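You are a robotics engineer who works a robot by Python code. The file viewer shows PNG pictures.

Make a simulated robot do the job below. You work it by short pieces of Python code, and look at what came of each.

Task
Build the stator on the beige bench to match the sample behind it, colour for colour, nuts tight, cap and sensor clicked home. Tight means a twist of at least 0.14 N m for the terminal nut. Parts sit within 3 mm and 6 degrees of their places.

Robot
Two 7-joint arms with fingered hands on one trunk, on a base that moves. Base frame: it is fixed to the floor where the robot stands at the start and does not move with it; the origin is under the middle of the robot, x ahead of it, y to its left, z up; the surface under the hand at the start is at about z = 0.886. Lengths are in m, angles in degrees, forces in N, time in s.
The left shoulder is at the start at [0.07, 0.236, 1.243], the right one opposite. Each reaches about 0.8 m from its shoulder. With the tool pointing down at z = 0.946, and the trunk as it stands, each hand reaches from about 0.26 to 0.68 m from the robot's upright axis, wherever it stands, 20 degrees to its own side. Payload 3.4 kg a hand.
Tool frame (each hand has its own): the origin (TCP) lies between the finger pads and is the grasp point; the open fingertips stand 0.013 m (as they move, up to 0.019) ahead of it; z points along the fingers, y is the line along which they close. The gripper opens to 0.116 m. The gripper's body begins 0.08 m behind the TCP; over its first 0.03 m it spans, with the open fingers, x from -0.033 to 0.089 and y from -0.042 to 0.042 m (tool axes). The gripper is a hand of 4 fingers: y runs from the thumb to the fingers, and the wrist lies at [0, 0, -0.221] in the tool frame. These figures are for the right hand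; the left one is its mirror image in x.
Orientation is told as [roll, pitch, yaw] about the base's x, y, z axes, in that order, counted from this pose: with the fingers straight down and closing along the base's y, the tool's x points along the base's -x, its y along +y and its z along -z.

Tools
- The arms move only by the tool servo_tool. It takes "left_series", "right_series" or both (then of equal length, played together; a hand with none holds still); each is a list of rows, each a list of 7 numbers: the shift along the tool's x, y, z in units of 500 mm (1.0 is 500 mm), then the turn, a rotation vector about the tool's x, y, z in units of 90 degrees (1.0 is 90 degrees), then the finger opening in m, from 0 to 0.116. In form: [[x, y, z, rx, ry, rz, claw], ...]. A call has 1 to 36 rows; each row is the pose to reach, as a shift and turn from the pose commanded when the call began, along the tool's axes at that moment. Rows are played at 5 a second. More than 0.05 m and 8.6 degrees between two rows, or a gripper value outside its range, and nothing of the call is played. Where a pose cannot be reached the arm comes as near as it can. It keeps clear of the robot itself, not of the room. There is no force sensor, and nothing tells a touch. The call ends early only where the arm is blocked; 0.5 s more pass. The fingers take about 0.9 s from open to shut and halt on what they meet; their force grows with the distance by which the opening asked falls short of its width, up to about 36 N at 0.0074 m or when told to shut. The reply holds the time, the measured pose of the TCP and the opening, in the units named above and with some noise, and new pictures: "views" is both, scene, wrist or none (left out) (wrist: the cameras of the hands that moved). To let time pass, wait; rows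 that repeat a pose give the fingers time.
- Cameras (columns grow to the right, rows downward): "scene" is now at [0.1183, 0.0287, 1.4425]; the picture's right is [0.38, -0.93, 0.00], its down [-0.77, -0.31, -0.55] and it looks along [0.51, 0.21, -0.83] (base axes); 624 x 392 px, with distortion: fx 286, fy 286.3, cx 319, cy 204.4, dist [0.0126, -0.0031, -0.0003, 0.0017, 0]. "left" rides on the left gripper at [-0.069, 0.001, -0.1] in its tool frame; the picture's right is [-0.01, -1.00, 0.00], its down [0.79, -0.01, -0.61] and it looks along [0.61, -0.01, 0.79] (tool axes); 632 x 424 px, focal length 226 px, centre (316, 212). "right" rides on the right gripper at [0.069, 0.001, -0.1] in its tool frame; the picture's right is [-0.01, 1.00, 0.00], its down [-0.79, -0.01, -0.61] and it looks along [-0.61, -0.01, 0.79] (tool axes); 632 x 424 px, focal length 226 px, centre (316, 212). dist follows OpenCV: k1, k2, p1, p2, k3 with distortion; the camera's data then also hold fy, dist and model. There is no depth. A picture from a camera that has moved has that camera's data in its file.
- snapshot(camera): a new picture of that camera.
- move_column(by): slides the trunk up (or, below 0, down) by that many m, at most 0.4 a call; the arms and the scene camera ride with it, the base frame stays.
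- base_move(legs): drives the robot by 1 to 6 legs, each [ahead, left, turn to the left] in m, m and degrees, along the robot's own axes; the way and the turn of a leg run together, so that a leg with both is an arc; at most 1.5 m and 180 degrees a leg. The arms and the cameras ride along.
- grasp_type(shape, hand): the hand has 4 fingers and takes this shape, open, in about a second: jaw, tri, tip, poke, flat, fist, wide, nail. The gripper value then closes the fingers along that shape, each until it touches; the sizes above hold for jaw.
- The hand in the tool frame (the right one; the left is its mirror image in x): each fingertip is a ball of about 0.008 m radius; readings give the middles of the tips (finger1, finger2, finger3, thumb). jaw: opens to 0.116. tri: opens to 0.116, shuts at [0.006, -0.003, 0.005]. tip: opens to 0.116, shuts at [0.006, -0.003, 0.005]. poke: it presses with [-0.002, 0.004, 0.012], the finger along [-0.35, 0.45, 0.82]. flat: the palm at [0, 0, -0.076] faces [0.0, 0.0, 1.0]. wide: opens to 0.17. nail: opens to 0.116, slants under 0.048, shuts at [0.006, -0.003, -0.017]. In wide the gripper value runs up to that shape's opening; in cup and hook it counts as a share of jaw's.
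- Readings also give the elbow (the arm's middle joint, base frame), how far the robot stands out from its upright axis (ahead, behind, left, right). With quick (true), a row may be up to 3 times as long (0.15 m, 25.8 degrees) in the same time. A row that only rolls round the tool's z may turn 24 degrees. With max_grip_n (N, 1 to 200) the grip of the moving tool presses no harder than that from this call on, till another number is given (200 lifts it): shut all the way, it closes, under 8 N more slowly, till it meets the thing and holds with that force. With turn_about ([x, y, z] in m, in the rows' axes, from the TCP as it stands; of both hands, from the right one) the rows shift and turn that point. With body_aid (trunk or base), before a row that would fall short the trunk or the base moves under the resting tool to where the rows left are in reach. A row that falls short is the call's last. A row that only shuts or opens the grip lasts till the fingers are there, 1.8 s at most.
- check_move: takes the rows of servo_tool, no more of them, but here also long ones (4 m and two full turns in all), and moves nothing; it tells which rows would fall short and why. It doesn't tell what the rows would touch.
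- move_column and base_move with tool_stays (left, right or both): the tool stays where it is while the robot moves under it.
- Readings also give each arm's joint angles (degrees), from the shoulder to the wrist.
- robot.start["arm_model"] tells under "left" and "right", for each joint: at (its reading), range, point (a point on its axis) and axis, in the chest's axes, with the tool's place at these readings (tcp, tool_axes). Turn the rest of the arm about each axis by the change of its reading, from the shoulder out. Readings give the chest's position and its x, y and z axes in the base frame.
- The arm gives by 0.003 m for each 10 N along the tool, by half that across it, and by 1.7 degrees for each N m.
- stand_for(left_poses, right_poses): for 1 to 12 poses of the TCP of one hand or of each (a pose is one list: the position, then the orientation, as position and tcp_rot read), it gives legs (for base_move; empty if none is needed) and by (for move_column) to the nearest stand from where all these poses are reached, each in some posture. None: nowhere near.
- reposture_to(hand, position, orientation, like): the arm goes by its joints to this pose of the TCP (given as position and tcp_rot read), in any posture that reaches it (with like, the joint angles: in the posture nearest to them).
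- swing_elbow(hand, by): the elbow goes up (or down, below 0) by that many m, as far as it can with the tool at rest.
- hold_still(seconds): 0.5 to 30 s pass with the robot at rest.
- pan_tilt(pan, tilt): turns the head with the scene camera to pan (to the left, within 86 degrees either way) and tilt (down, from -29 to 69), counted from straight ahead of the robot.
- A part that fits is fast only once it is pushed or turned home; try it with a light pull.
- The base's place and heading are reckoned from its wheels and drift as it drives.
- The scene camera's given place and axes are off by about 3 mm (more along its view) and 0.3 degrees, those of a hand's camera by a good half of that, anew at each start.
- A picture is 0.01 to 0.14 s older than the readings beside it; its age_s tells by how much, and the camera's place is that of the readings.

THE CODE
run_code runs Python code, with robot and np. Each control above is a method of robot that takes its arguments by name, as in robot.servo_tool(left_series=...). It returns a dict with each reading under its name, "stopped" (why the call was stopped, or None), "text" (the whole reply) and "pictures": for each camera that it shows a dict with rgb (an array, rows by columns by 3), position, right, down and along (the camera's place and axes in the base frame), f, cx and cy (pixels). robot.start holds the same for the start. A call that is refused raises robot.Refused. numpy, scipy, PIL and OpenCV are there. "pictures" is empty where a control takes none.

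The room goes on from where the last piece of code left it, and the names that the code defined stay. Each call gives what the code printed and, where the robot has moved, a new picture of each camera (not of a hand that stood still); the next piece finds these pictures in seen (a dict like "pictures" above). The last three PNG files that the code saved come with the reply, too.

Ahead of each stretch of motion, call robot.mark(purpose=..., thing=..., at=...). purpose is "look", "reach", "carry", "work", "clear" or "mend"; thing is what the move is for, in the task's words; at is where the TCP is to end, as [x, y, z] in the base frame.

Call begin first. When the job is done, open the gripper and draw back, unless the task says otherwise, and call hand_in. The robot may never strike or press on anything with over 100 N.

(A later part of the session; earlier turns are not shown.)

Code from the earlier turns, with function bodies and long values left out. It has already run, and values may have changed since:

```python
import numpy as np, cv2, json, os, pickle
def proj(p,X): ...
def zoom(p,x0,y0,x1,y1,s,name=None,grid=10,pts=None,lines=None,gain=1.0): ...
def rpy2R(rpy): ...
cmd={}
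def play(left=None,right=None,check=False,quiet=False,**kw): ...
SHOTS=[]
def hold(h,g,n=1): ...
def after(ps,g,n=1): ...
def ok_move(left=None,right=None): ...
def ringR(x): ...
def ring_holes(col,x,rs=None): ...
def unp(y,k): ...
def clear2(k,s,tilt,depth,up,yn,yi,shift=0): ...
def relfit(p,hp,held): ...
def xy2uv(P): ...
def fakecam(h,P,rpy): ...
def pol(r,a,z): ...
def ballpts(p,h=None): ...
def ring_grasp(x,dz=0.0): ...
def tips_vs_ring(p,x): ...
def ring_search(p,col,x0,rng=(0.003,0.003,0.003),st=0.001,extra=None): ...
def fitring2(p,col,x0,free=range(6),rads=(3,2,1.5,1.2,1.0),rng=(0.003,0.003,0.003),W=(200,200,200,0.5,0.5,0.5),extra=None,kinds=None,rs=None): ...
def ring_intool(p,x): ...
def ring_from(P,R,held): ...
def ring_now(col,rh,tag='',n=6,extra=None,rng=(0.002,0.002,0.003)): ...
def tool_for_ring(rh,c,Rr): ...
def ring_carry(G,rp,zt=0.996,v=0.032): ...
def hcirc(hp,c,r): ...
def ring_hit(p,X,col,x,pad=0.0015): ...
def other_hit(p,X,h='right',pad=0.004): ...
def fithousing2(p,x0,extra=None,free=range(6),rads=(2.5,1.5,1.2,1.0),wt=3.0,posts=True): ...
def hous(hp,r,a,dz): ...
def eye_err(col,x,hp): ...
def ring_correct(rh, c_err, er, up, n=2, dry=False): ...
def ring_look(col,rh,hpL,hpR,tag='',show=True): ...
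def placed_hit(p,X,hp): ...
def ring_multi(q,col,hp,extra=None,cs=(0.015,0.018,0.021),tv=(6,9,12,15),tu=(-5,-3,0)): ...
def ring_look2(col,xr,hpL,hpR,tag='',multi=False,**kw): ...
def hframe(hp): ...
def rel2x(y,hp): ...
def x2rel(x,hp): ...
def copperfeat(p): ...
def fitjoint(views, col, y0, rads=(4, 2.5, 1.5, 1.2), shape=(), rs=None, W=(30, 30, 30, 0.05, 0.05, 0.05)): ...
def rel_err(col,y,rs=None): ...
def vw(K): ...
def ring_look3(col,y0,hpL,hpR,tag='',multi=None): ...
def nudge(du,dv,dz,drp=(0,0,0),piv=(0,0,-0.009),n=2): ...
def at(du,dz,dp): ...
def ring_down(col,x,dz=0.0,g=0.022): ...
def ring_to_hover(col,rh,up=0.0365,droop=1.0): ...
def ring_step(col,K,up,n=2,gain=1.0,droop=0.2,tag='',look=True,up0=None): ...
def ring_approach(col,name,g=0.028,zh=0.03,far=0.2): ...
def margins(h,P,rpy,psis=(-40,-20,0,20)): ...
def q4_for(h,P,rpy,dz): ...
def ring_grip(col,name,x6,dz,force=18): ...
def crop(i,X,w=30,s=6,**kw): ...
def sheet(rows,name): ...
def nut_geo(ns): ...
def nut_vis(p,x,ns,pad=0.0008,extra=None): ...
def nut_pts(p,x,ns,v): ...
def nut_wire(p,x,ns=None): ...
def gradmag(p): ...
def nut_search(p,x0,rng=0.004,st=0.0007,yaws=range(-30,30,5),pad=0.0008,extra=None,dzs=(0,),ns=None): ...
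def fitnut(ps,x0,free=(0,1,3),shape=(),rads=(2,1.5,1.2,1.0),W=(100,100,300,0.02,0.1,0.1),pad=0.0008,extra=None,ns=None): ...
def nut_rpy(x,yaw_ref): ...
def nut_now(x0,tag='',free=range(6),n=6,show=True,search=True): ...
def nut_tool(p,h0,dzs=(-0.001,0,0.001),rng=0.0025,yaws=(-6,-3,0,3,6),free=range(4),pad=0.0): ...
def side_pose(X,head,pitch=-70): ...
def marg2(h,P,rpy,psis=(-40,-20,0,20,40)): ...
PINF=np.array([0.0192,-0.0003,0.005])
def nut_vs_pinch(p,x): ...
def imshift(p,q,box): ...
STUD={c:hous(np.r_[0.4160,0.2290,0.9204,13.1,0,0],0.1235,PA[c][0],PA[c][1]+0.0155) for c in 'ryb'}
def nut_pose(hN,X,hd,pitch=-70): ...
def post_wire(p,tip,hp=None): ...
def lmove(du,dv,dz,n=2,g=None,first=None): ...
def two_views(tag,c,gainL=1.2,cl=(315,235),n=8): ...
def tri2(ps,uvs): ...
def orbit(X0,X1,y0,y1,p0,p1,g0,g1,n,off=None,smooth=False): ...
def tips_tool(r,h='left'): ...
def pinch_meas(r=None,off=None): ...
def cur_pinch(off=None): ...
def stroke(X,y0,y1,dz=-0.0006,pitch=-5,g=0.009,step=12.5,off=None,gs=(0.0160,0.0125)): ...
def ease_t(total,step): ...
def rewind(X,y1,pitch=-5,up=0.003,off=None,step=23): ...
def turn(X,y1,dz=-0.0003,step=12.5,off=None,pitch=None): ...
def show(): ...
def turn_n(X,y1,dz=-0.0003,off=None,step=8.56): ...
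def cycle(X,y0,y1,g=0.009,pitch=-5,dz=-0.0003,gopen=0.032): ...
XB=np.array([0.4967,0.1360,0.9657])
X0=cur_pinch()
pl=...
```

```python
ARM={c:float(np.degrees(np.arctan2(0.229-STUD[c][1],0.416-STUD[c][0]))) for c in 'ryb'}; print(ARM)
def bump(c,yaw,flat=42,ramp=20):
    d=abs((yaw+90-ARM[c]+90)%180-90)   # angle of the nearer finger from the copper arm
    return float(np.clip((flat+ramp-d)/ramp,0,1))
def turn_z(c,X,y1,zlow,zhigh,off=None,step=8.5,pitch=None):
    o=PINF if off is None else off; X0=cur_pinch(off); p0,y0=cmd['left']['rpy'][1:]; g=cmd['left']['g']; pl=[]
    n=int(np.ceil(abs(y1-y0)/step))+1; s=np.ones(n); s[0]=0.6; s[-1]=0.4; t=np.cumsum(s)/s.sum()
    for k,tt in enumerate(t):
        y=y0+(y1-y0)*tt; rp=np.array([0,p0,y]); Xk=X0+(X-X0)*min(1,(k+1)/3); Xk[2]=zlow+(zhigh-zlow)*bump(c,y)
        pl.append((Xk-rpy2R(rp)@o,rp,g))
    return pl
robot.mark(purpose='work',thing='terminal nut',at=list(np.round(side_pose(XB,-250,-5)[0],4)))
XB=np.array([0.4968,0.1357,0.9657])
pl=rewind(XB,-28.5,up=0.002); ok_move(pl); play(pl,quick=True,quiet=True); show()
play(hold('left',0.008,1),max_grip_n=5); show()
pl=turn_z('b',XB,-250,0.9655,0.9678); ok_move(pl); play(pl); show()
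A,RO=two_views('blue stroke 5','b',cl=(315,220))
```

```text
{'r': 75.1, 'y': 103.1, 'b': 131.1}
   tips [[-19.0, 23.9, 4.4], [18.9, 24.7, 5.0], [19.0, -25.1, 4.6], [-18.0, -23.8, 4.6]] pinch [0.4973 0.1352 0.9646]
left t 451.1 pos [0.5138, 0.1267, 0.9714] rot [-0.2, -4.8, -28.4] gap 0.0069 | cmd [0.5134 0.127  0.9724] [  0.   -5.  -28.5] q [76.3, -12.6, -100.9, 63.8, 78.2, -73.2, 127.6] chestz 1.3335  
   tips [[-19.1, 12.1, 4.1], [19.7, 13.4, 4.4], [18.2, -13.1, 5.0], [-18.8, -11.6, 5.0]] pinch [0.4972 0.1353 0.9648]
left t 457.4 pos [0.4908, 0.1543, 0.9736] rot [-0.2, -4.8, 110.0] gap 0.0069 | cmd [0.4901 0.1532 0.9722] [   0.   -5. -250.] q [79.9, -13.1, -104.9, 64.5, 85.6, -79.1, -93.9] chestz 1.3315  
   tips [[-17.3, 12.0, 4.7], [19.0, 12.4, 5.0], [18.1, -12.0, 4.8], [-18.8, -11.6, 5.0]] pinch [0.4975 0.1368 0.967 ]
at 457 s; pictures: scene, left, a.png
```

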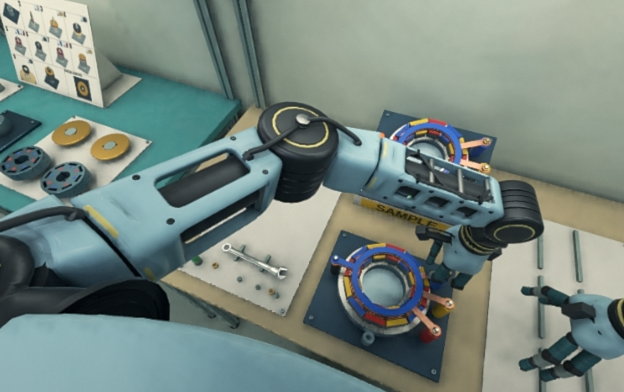

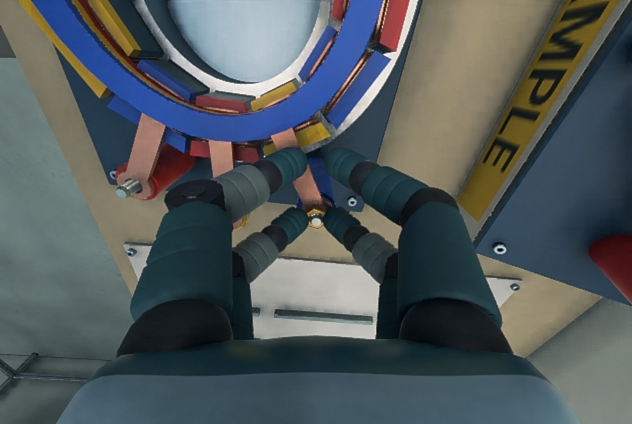

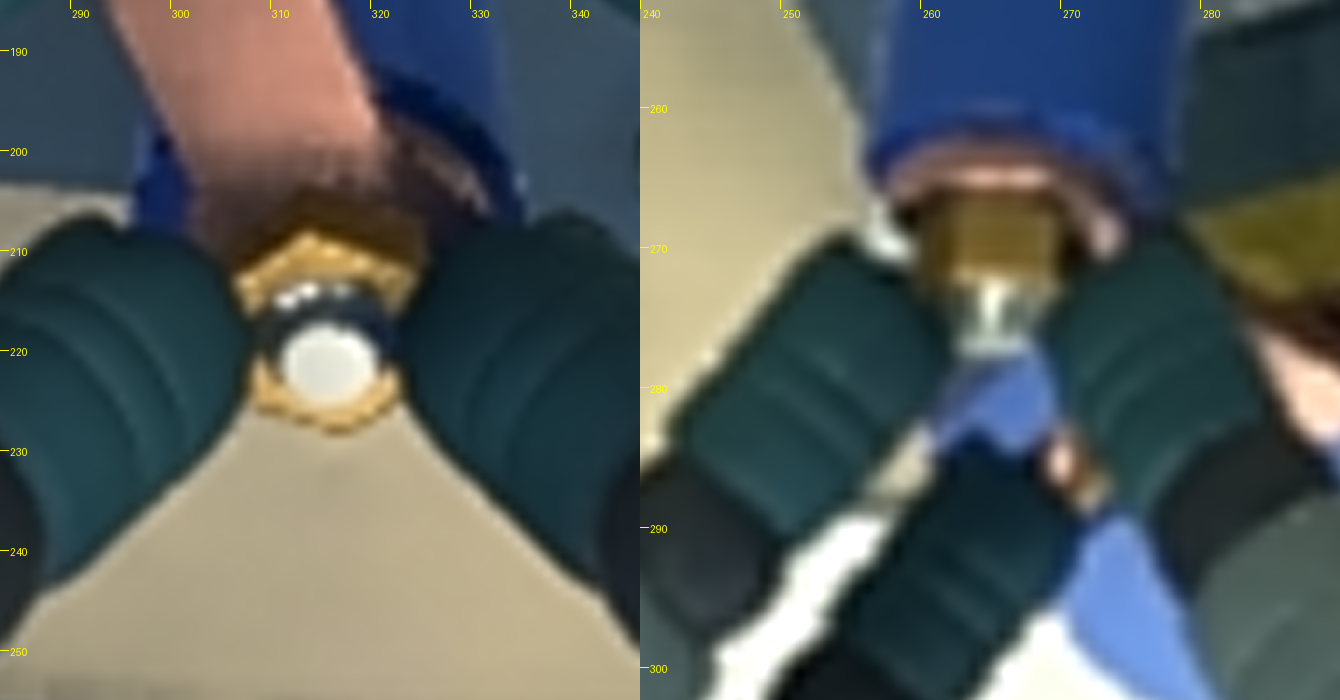

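```python
play(hold('left',0.026,1),quiet=True)
XB=np.array([0.4968,0.1358,0.9648])
pl=orbit(cur_pinch(),XB,-250,-185,-5,-5,0.026,0.026,10,smooth=True); ok_move(pl); play(pl,quiet=True); show()
A,RO=two_views('blue open for tightening','b',cl=(315,220))
```

```text
tips [[-18.9, 21.5, 5.0], [19.1, 21.9, 4.1], [19.2, -20.3, 3.9], [-17.6, -20.2, 5.6]] pinch [0.4972 0.1366 0.9654]
at 461 s; pictures: scene, left, a.png
```

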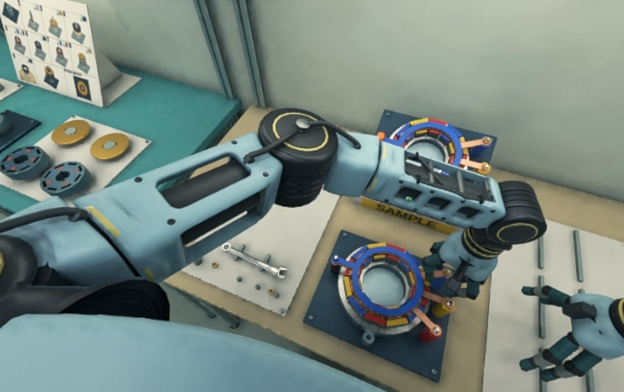

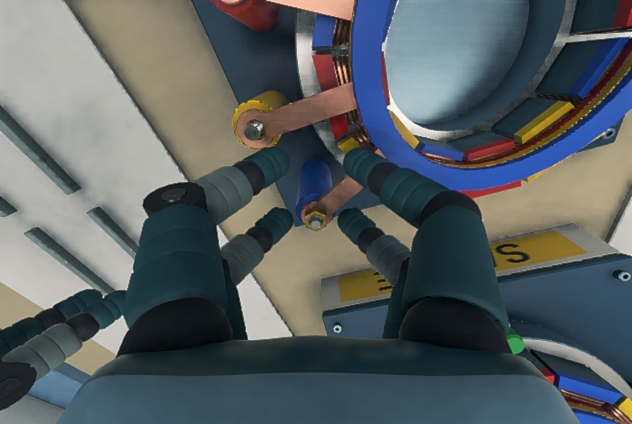

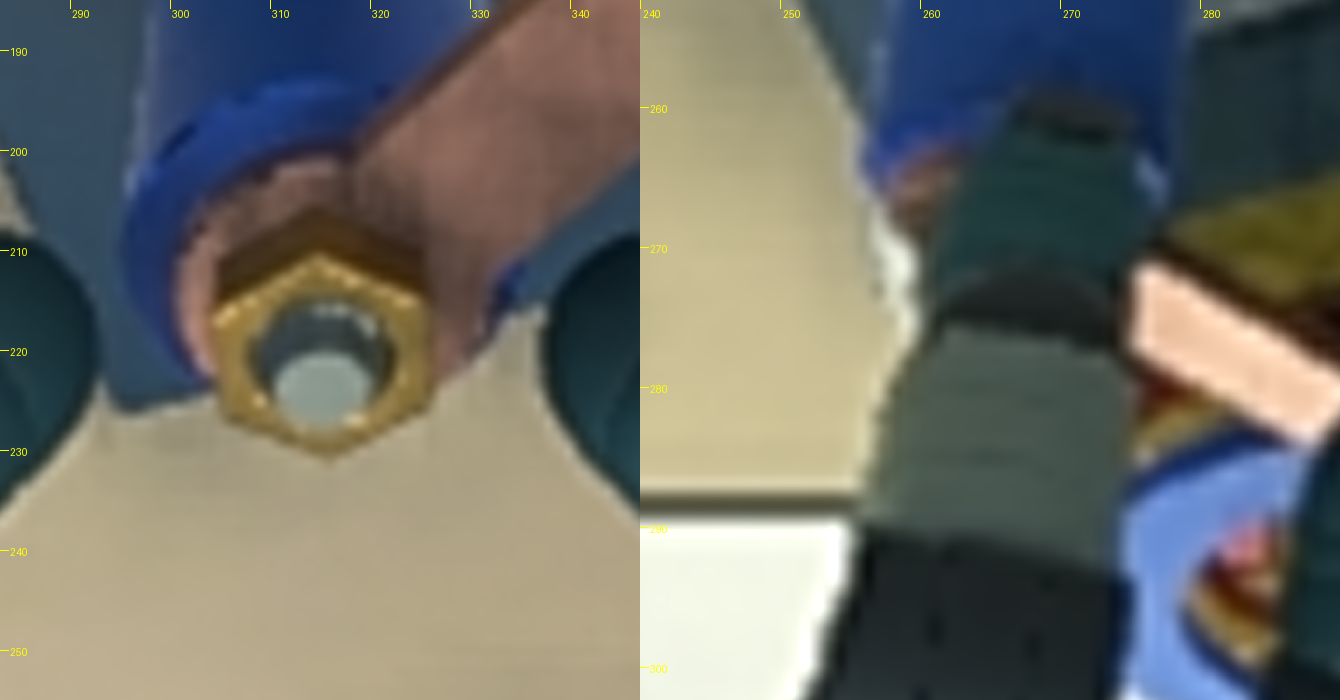

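```python
XB=np.array([0.4973,0.1360,0.9643])
pl=orbit(cur_pinch(),XB,-185,-184,-5,-5,0.0,0.0,1); pl=after(pl,0.0,1)
play(pl,max_grip_n=15); show()
A,RO=two_views('blue firm pinch','b',cl=(315,220))
```

```text
left t 461.9 pos [0.4788, 0.137, 0.9732] rot [-0.3, -5.1, 176.0] gap 0.0017 | cmd [0.4786 0.137  0.971 ] [   0.   -5. -184.] q [78.1, -13.5, -102.9, 63.1, 88.3, -78.5, -29.7] chestz 1.3302  
   tips [[-19.6, 9.4, 4.9], [18.8, 13.6, 4.5], [19.3, -13.9, 4.7], [-18.0, -7.6, 5.9]] pinch [0.4975 0.136  0.9665]
at 462 s; pictures: scene, left, a.png
```

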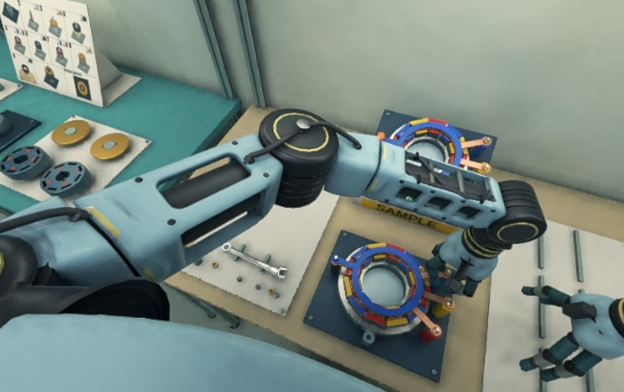

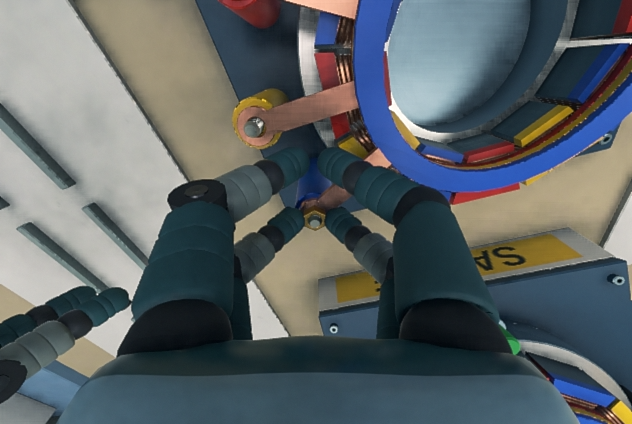

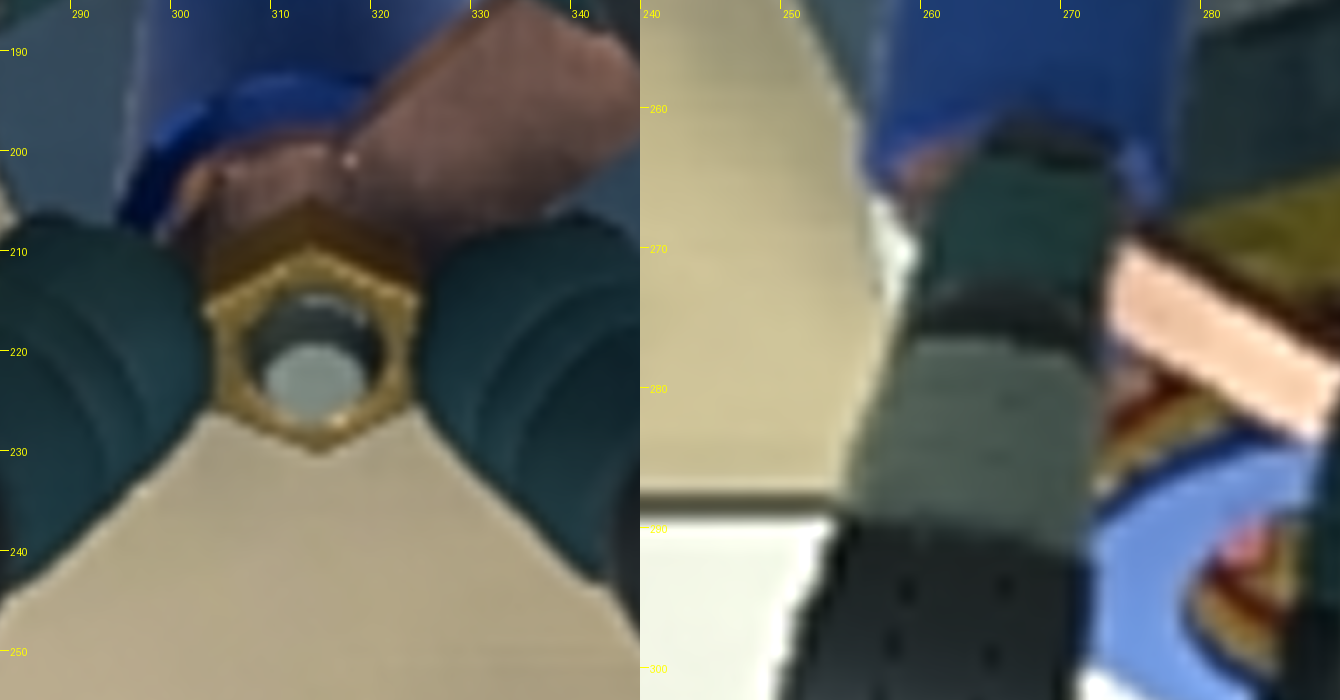

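```python
pl=hold('left',0.0,1)+orbit(XB,XB,-184,-219,-5,-5,0.0,0.0,6,smooth=True); ok_move(pl); play(pl); show()
A,RO=two_views('blue tighten 1','b',cl=(315,220))
```

```text
left t 463.9 pos [0.4836, 0.1465, 0.9728] rot [0.1, -5.0, 141.2] gap 0.0001 | cmd [0.4826 0.1475 0.971 ] [   0.   -5. -219.] q [79.4, -13.4, -104.5, 63.6, 88.2, -79.1, -64.0] chestz 1.3303  
   tips [[-18.3, 6.7, 3.6], [19.2, 11.2, 3.9], [19.1, -10.8, 4.4], [-17.0, -2.9, 3.7]] pinch [0.4983 0.135  0.9661]
at 464 s; pictures: scene, left, a.png
```

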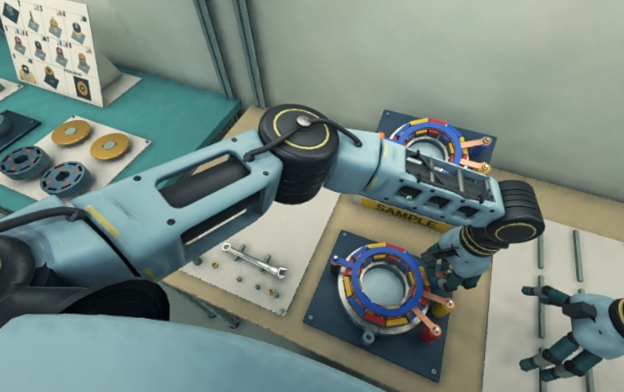

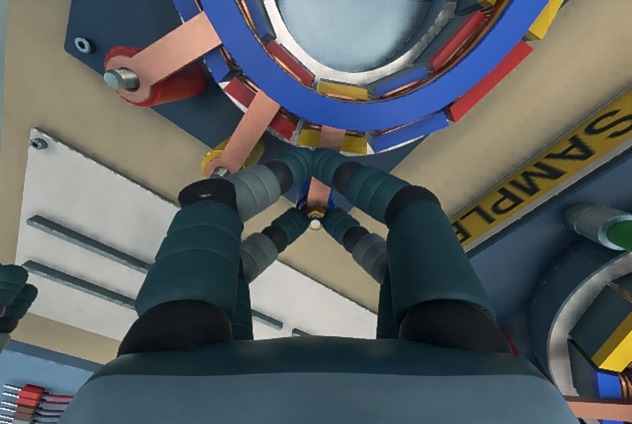

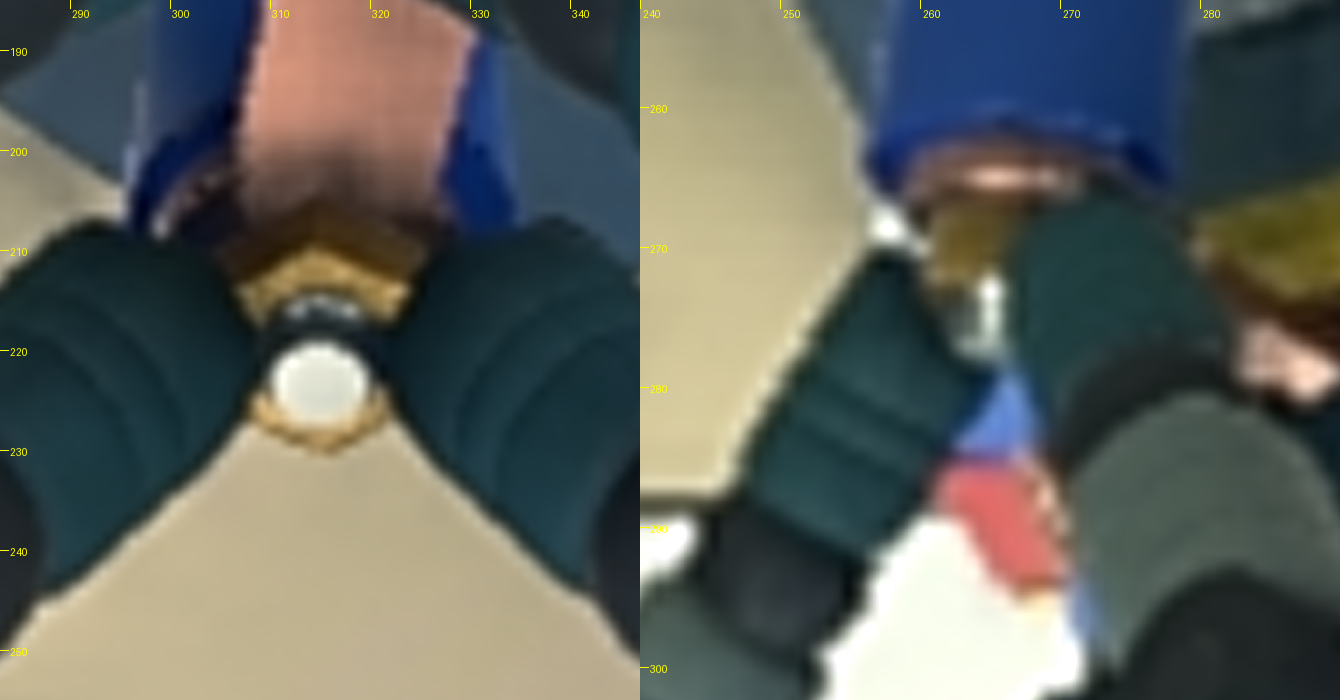

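```python
pl=orbit(XB,XB,-219,-268,-5,-5,0.0,0.0,8,smooth=True); ok_move(pl); play(pl); show()
A,RO=two_views('blue tighten 2','b',cl=(315,220))
```

```text
left t 466.2 pos [0.4969, 0.1542, 0.9747] rot [0.1, -4.7, 92.0] gap 0.0 | cmd [0.4963 0.1547 0.971 ] [   0.   -5. -268.] q [80.7, -13.8, -105.8, 63.2, 86.2, -78.2, -112.4] chestz 1.3311  
   tips [[-18.3, 6.7, 3.6], [19.9, 6.0, 2.8], [18.9, -5.0, 2.1], [-17.0, -2.9, 3.7]] pinch [0.4978 0.1355 0.9681]
at 466 s; pictures: scene, left, a.png
```

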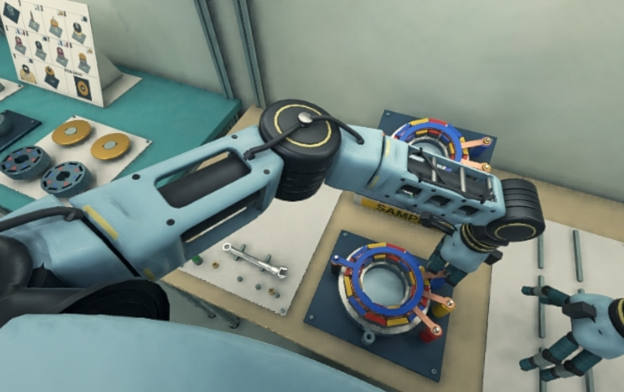

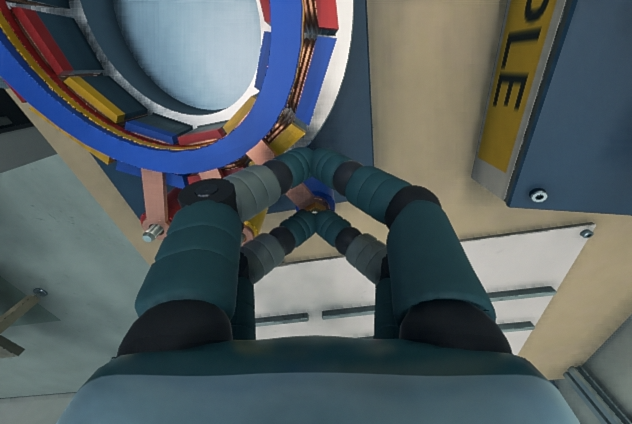

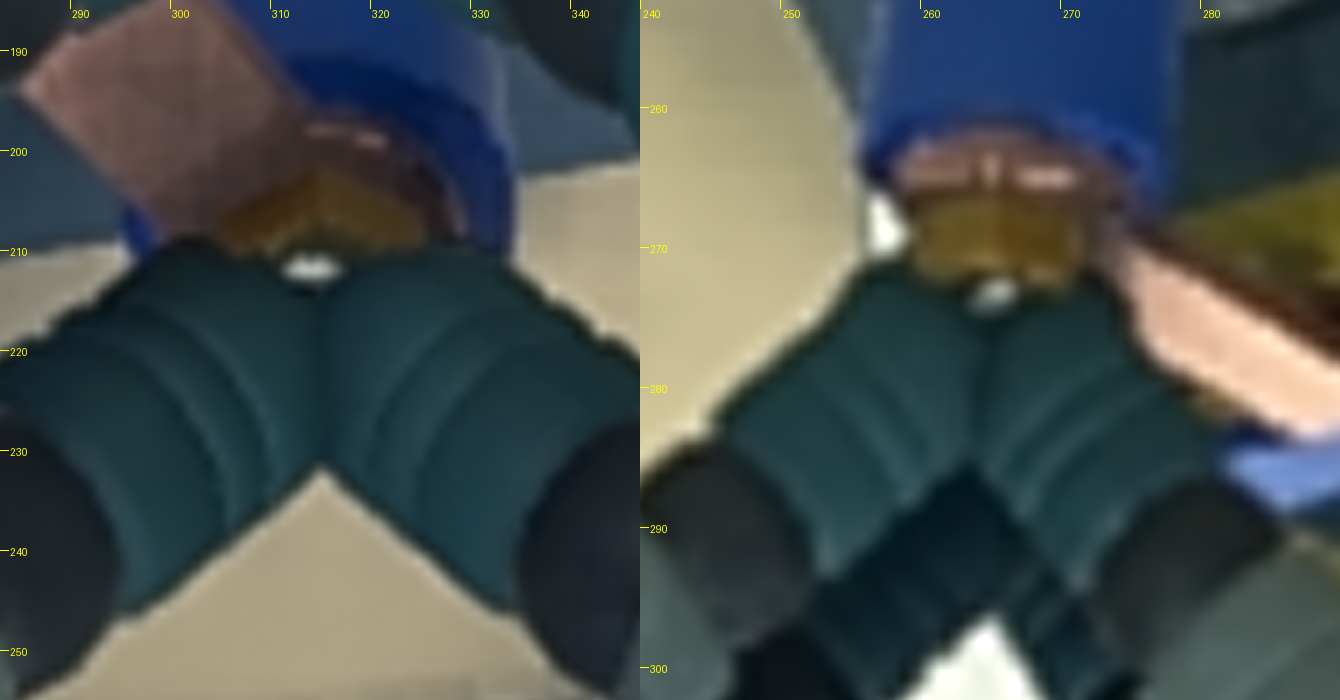

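```python
pl=orbit(XB,XB+[0,0,0.002],-268,-268,-5,-5,0.026,0.026,1); pl=after(pl,0.026,1); play(pl); show()
A,RO=two_views('blue after tighten 2','b',cl=(315,220))
```

```text
left t 467.2 pos [0.497, 0.1559, 0.9724] rot [0.3, -5.2, 91.9] gap 0.0279 | cmd [0.4963 0.1547 0.973 ] [   0.   -5. -268.] q [80.7, -13.9, -106.0, 63.3, 86.1, -78.4, -112.3] chestz 1.3297  
   tips [[-18.6, 20.0, 3.6], [18.5, 25.1, 4.3], [18.4, -22.8, 4.7], [-18.0, -20.8, 4.1]] pinch [0.4979 0.1373 0.9657]
at 467 s; pictures: scene, left, a.png
```

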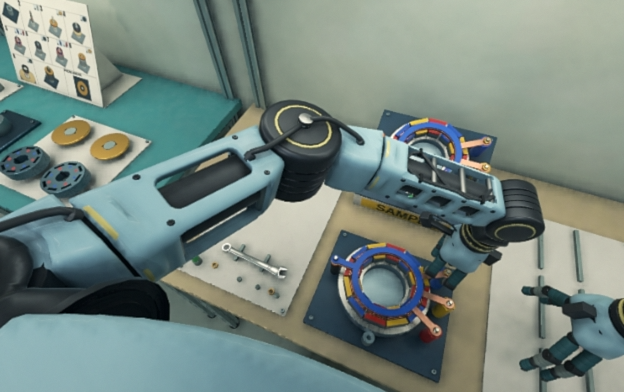

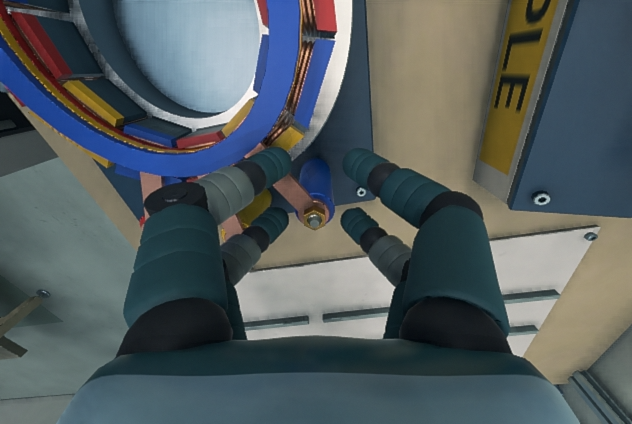

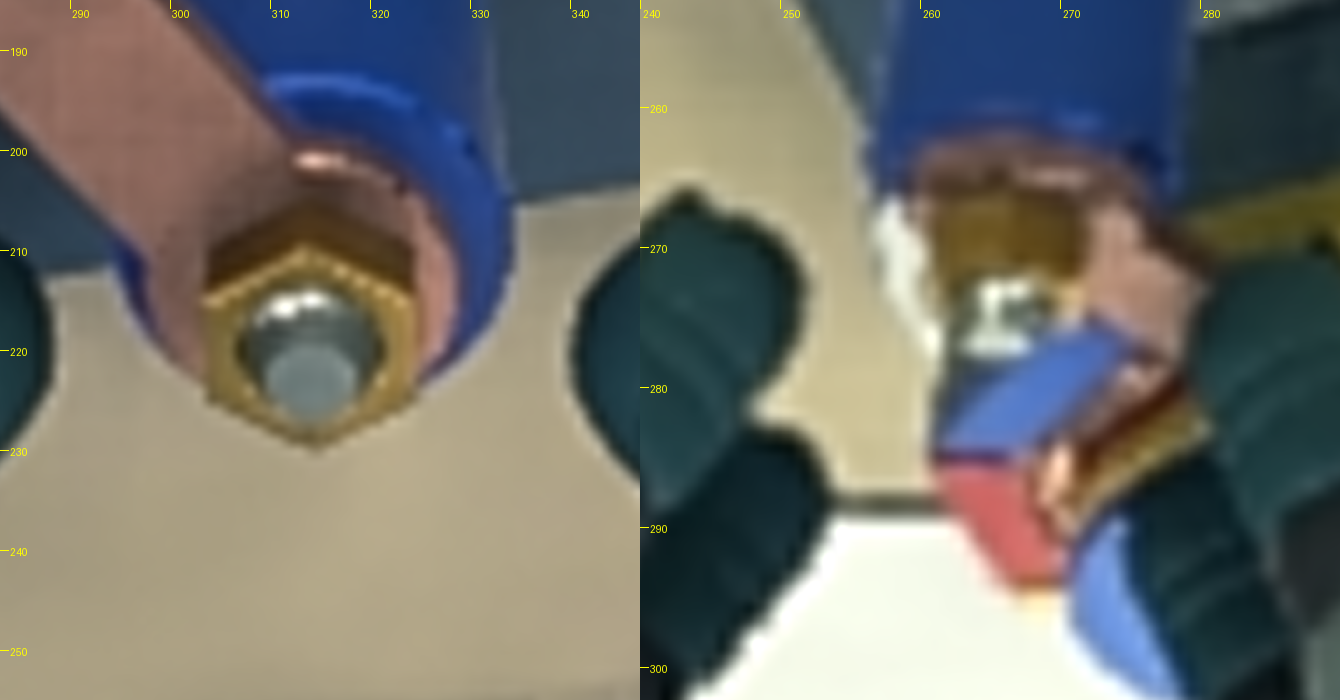

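```python
XB=np.array([0.4973,0.1360,0.9657])
pl=orbit(cur_pinch(),XB,-268,-206.5,-5,-5,0.026,0.026,10,smooth=True); pl=after(pl,0.011,2)
XL=XB-[0,0,0.005]
pl+=orbit(XB,XL,-206.5,-206.5,-5,-5,0.011,0.011,2)
ok_move(pl); play(pl); show()
A,RO=two_views('blue pressed down','b',cl=(315,220))
```

```text
left t 471.9 pos [0.4804, 0.1437, 0.976] rot [-0.2, -4.4, 153.7] gap 0.0105 | cmd [0.4804 0.1441 0.9674] [   0.    -5.  -206.5] q [78.3, -13.3, -102.7, 63.6, 86.6, -79.6, -51.4] chestz 1.3302  
   tips [[-18.6, 13.5, 5.1], [19.3, 13.9, 5.0], [19.5, -6.9, 2.3], [-19.8, -13.1, 4.9]] pinch [0.4974 0.1357 0.9695]
at 472 s; pictures: scene, left, a.png
```

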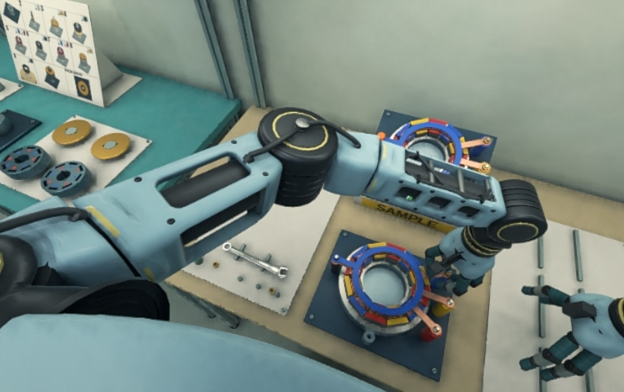

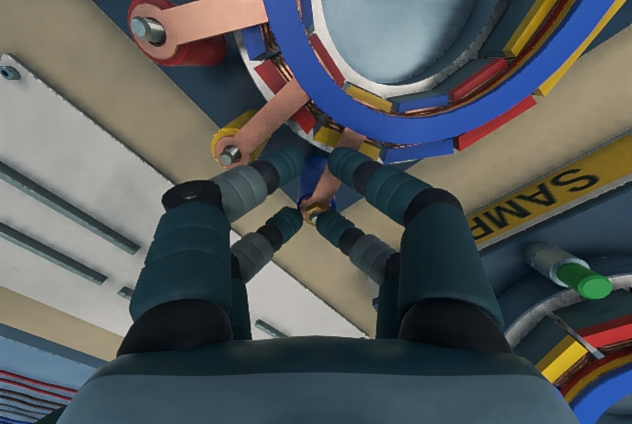

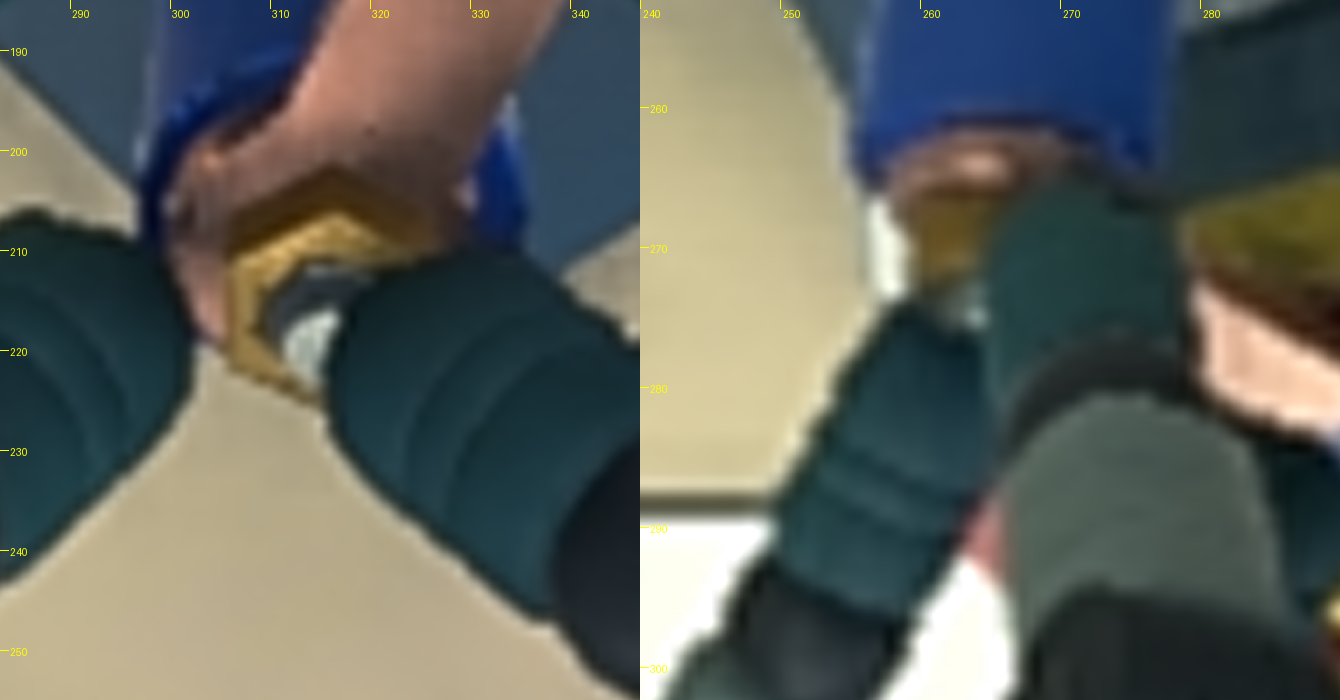

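```python
robot.mark(purpose='mend',thing='terminal nut',at=list(np.round(cmd['left']['P']+[0,0,0.012],4)))
XU=XB+[0,0,0.008]
pl=orbit(cur_pinch(),XU,-206.5,-206.5,-5,-5,0.028,0.028,2); play(pl,max_grip_n=200); show()
A,RO=two_views('blue lifted','b',cl=(315,220))
for i in range(len(SHOTS)):
    p=SHOTS[i]
    try:
        uv=proj(p,np.array([0.28,0.49,0.893]))[0]; d=np.linalg.norm(np.array(p['position'])-[0.28,0.49,0.893])
        if 20<uv[0]<610 and 20<uv[1]<330 and d<0.26: print(i,p.get('tag'),np.round(uv),round(d,3))
    except Exception as e: pass
```

```text
left t 472.8 pos [0.4802, 0.1442, 0.9811] rot [-0.1, -5.0, 153.6] gap 0.0279 | cmd [0.4804 0.1441 0.9804] [   0.    -5.  -206.5] q [79.5, -12.9, -102.9, 64.4, 88.2, -80.0, -51.2] chestz 1.332  
   tips [[-18.9, 21.7, 5.8], [19.2, 21.5, 4.2], [19.3, -23.7, 4.5], [-19.0, -22.3, 4.7]] pinch [0.4971 0.1362 0.9744]
3  [423. 211.] 0.192
4  [421. 211.] 0.193
6  [429. 197.] 0.186
7  [429. 196.] 0.187
19  [498. 142.] 0.182
20 shut [498. 142.] 0.182
21 lifted [475. 128.] 0.202
22 later [476. 128.] 0.202
27 hover r1 [421. 125.] 0.212
28 down r1 [451. 151.] 0.169
29 lifted r1 [431. 135.] 0.195
170 hover n1 [365. 271.] 0.228
172 low n1 [372. 320.] 0.205
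173 down n1 [371. 327.] 0.204
174 shut n1 [372. 329.] 0.202
175 tmp [370. 312.] 0.209
176 lifted n1 [370. 312.] 0.209
177 pressed n1 [368. 330.] 0.201
179 lifted n1 b [369. 319.] 0.205
180 lifted n1 c [369. 316.] 0.204
182 side hover n1 [527. 272.] 0.197
183 side low n1 [554. 261.] 0.185
184 side pressed n1 [558. 261.] 0.183
185 side shut n1 [554. 260.] 0.184
186 side lifted n1 [543. 263.] 0.188
187 side open n1 [542. 263.] 0.188
188 side low n1 b [556. 249.] 0.189
189 side light n1 [556. 249.] 0.189
190 side light n1 b [555. 251.] 0.19
191 side light lifted n1 [550. 255.] 0.193
at 473 s; pictures: scene, left, a.png
```

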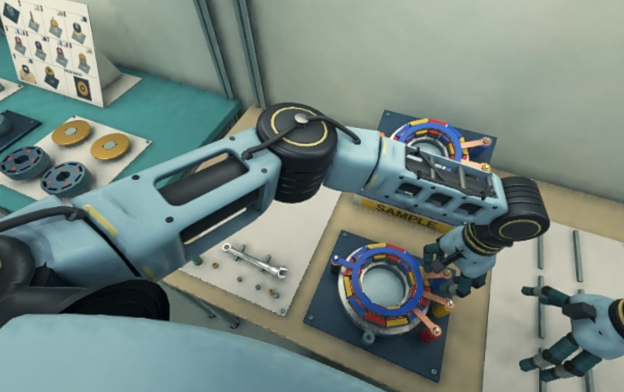

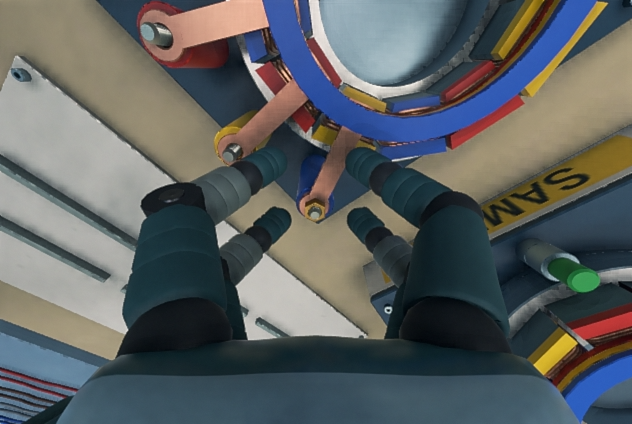

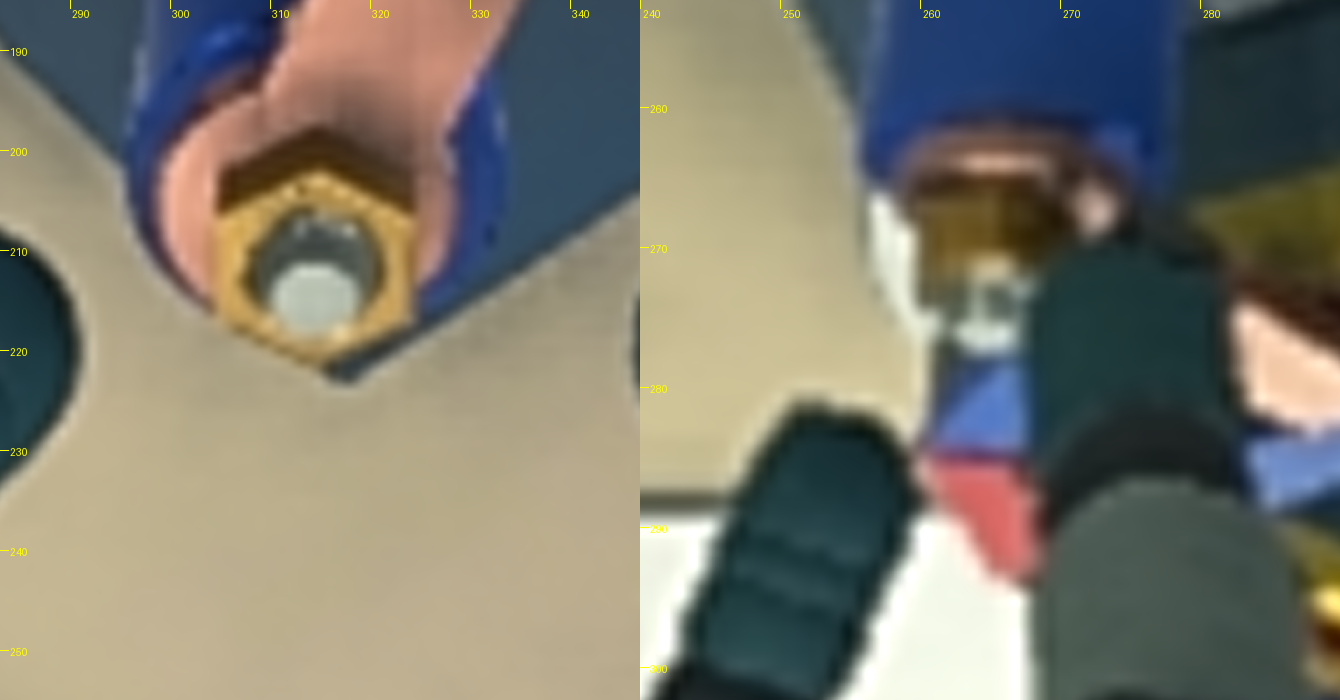

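```python
def big(i,x0,y0,x1,y1,s,name,gain=1.1): zoom(SHOTS[i],x0,y0,x1,y1,s,name,grid=20,gain=gain)
big(28,380,60,560,260,5,'a.png'); big(188,440,120,632,330,5,'b.png'); big(170,260,150,460,350,5,'c.png')
```

```text
at 473 s; pictures: a.png, b.png, c.png
```

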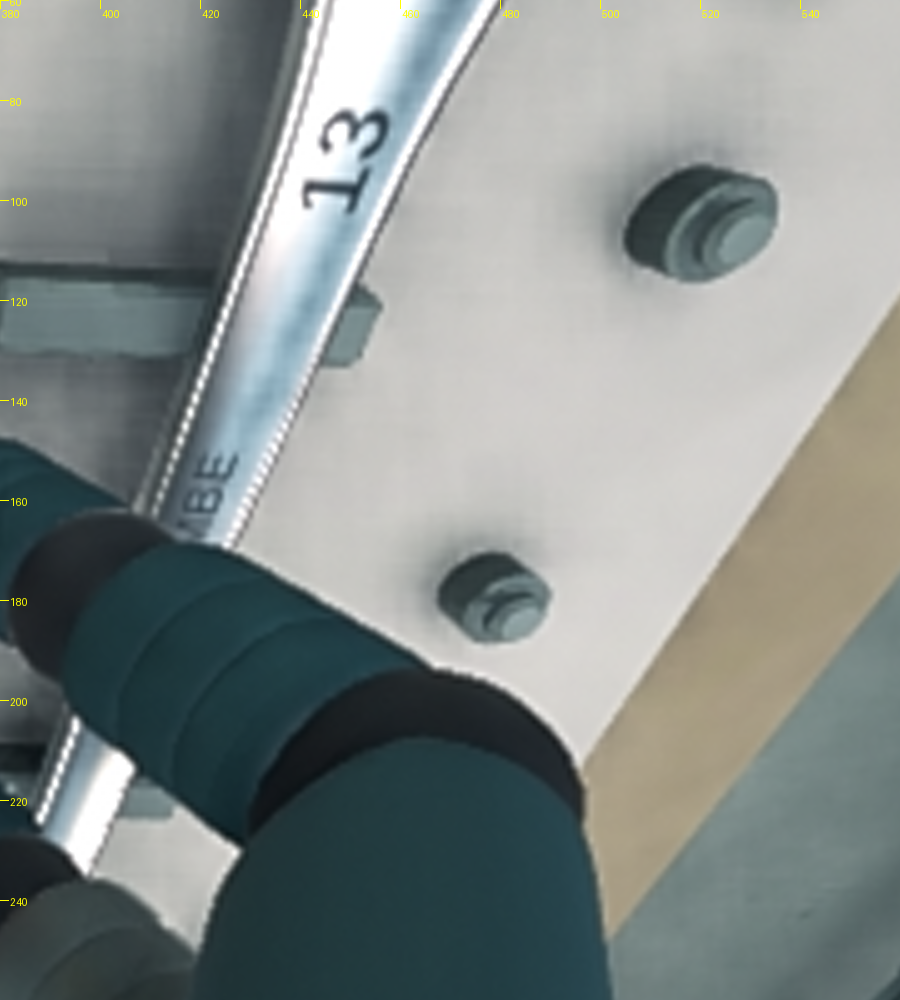

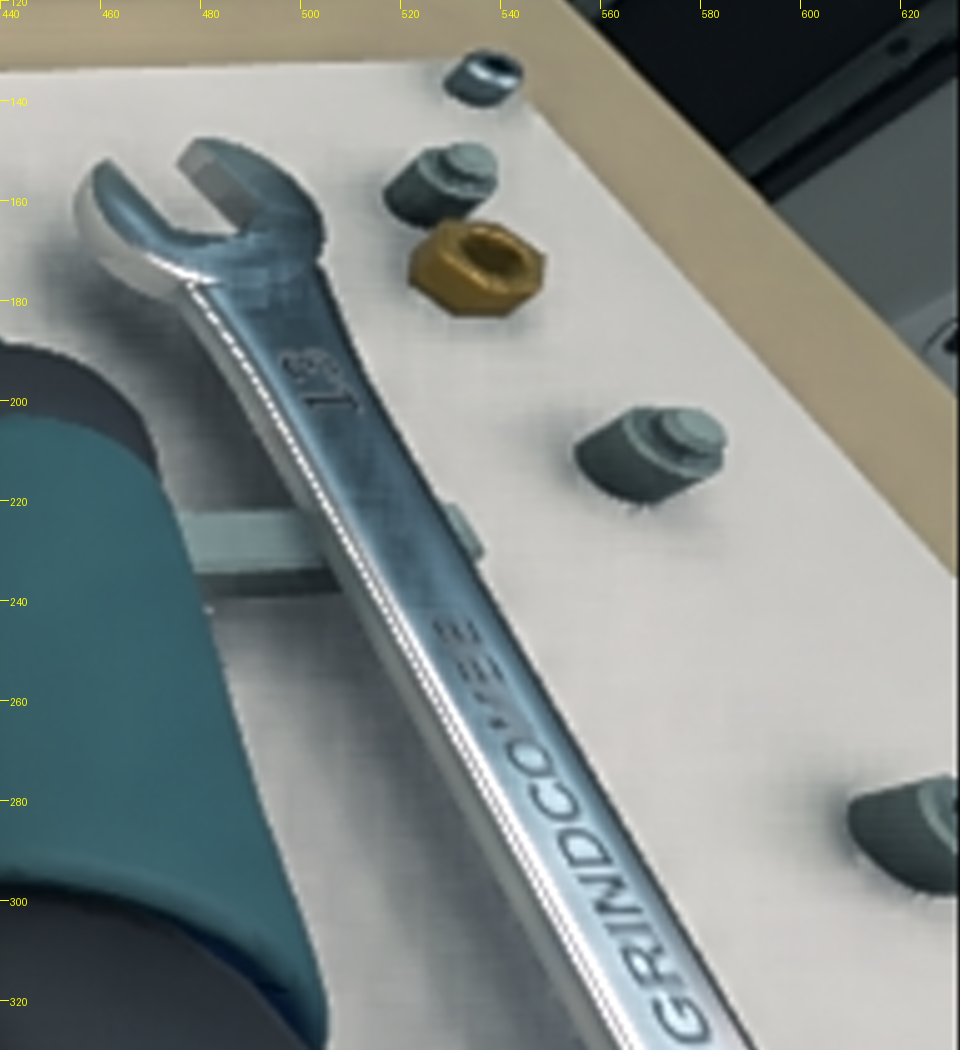

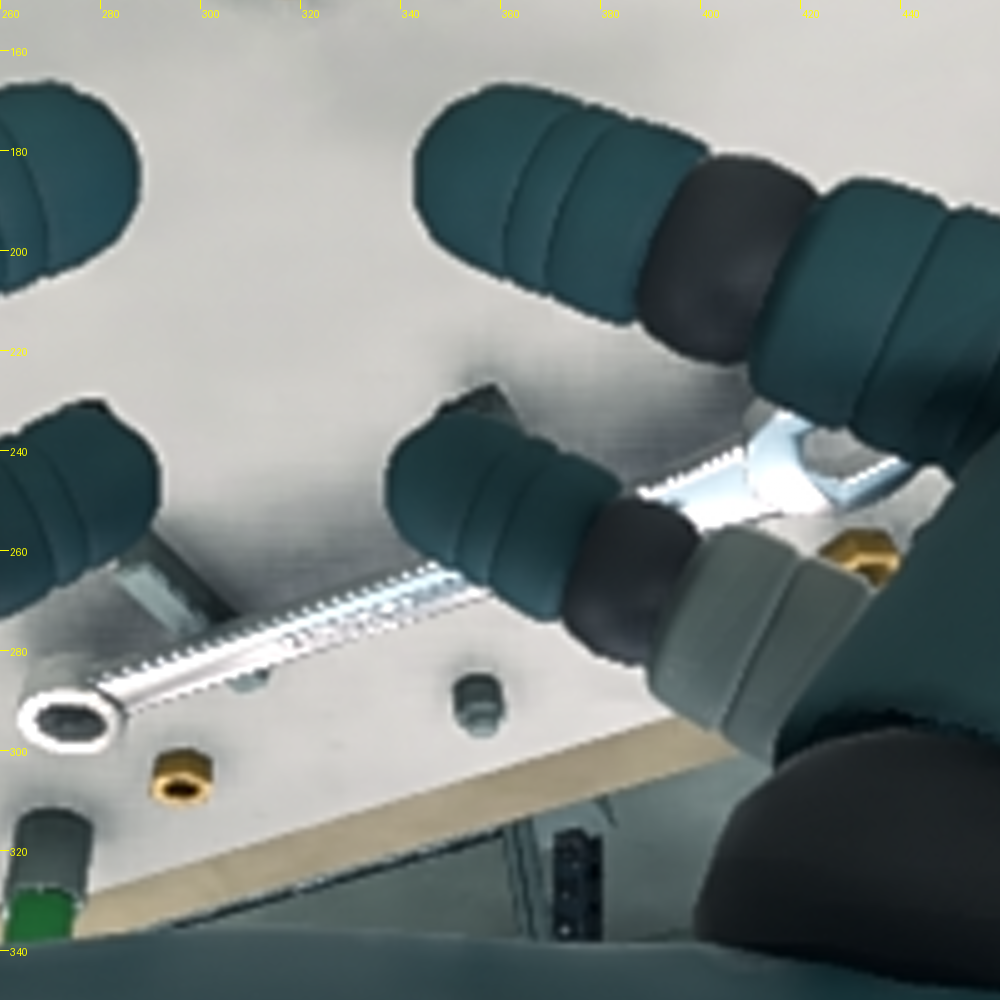

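```python
robot.mark(purpose='work',thing='terminal nut',at=list(np.round(side_pose(XB,-270,-5)[0],4)))
XB=np.array([0.4972,0.1360,0.9655])
pl=orbit(cur_pinch(),XB,-206.5,-206.5,-5,-5,0.028,0.020,2); pl=after(pl,0.009,2)
play(pl,max_grip_n=4); show()
pl=turn_z('b',XB,-270,0.9652,0.9678); ok_move(pl); play(pl); show()
A,RO=two_views('blue stroke 6','b',cl=(315,220))
```

```text
left t 474.7 pos [0.4808, 0.1449, 0.9719] rot [-0.1, -5.1, 153.6] gap 0.0091 | cmd [0.4803 0.1441 0.9722] [   0.    -5.  -206.5] q [78.4, -13.6, -103.5, 63.1, 87.6, -79.3, -51.7] chestz 1.3322  
   tips [[-19.0, 12.2, 4.6], [19.3, 12.6, 5.1], [19.1, -14.4, 4.7], [-18.6, -11.6, 4.8]] pinch [0.4977 0.1369 0.9652]
left t 477.2 pos [0.4972, 0.1555, 0.9735] rot [-0.2, -5.1, 90.0] gap 0.0088 | cmd [0.4969 0.1547 0.9736] [   0.   -5. -270.] q [80.2, -13.4, -105.4, 64.3, 84.5, -78.7, -113.4] chestz 1.3318  
   tips [[-19.0, 12.2, 4.6], [19.3, 12.6, 5.1], [19.3, -12.8, 5.1], [-18.6, -11.6, 4.8]] pinch [0.4975 0.1368 0.9668]
at 477 s; pictures: scene, left, a.png
```

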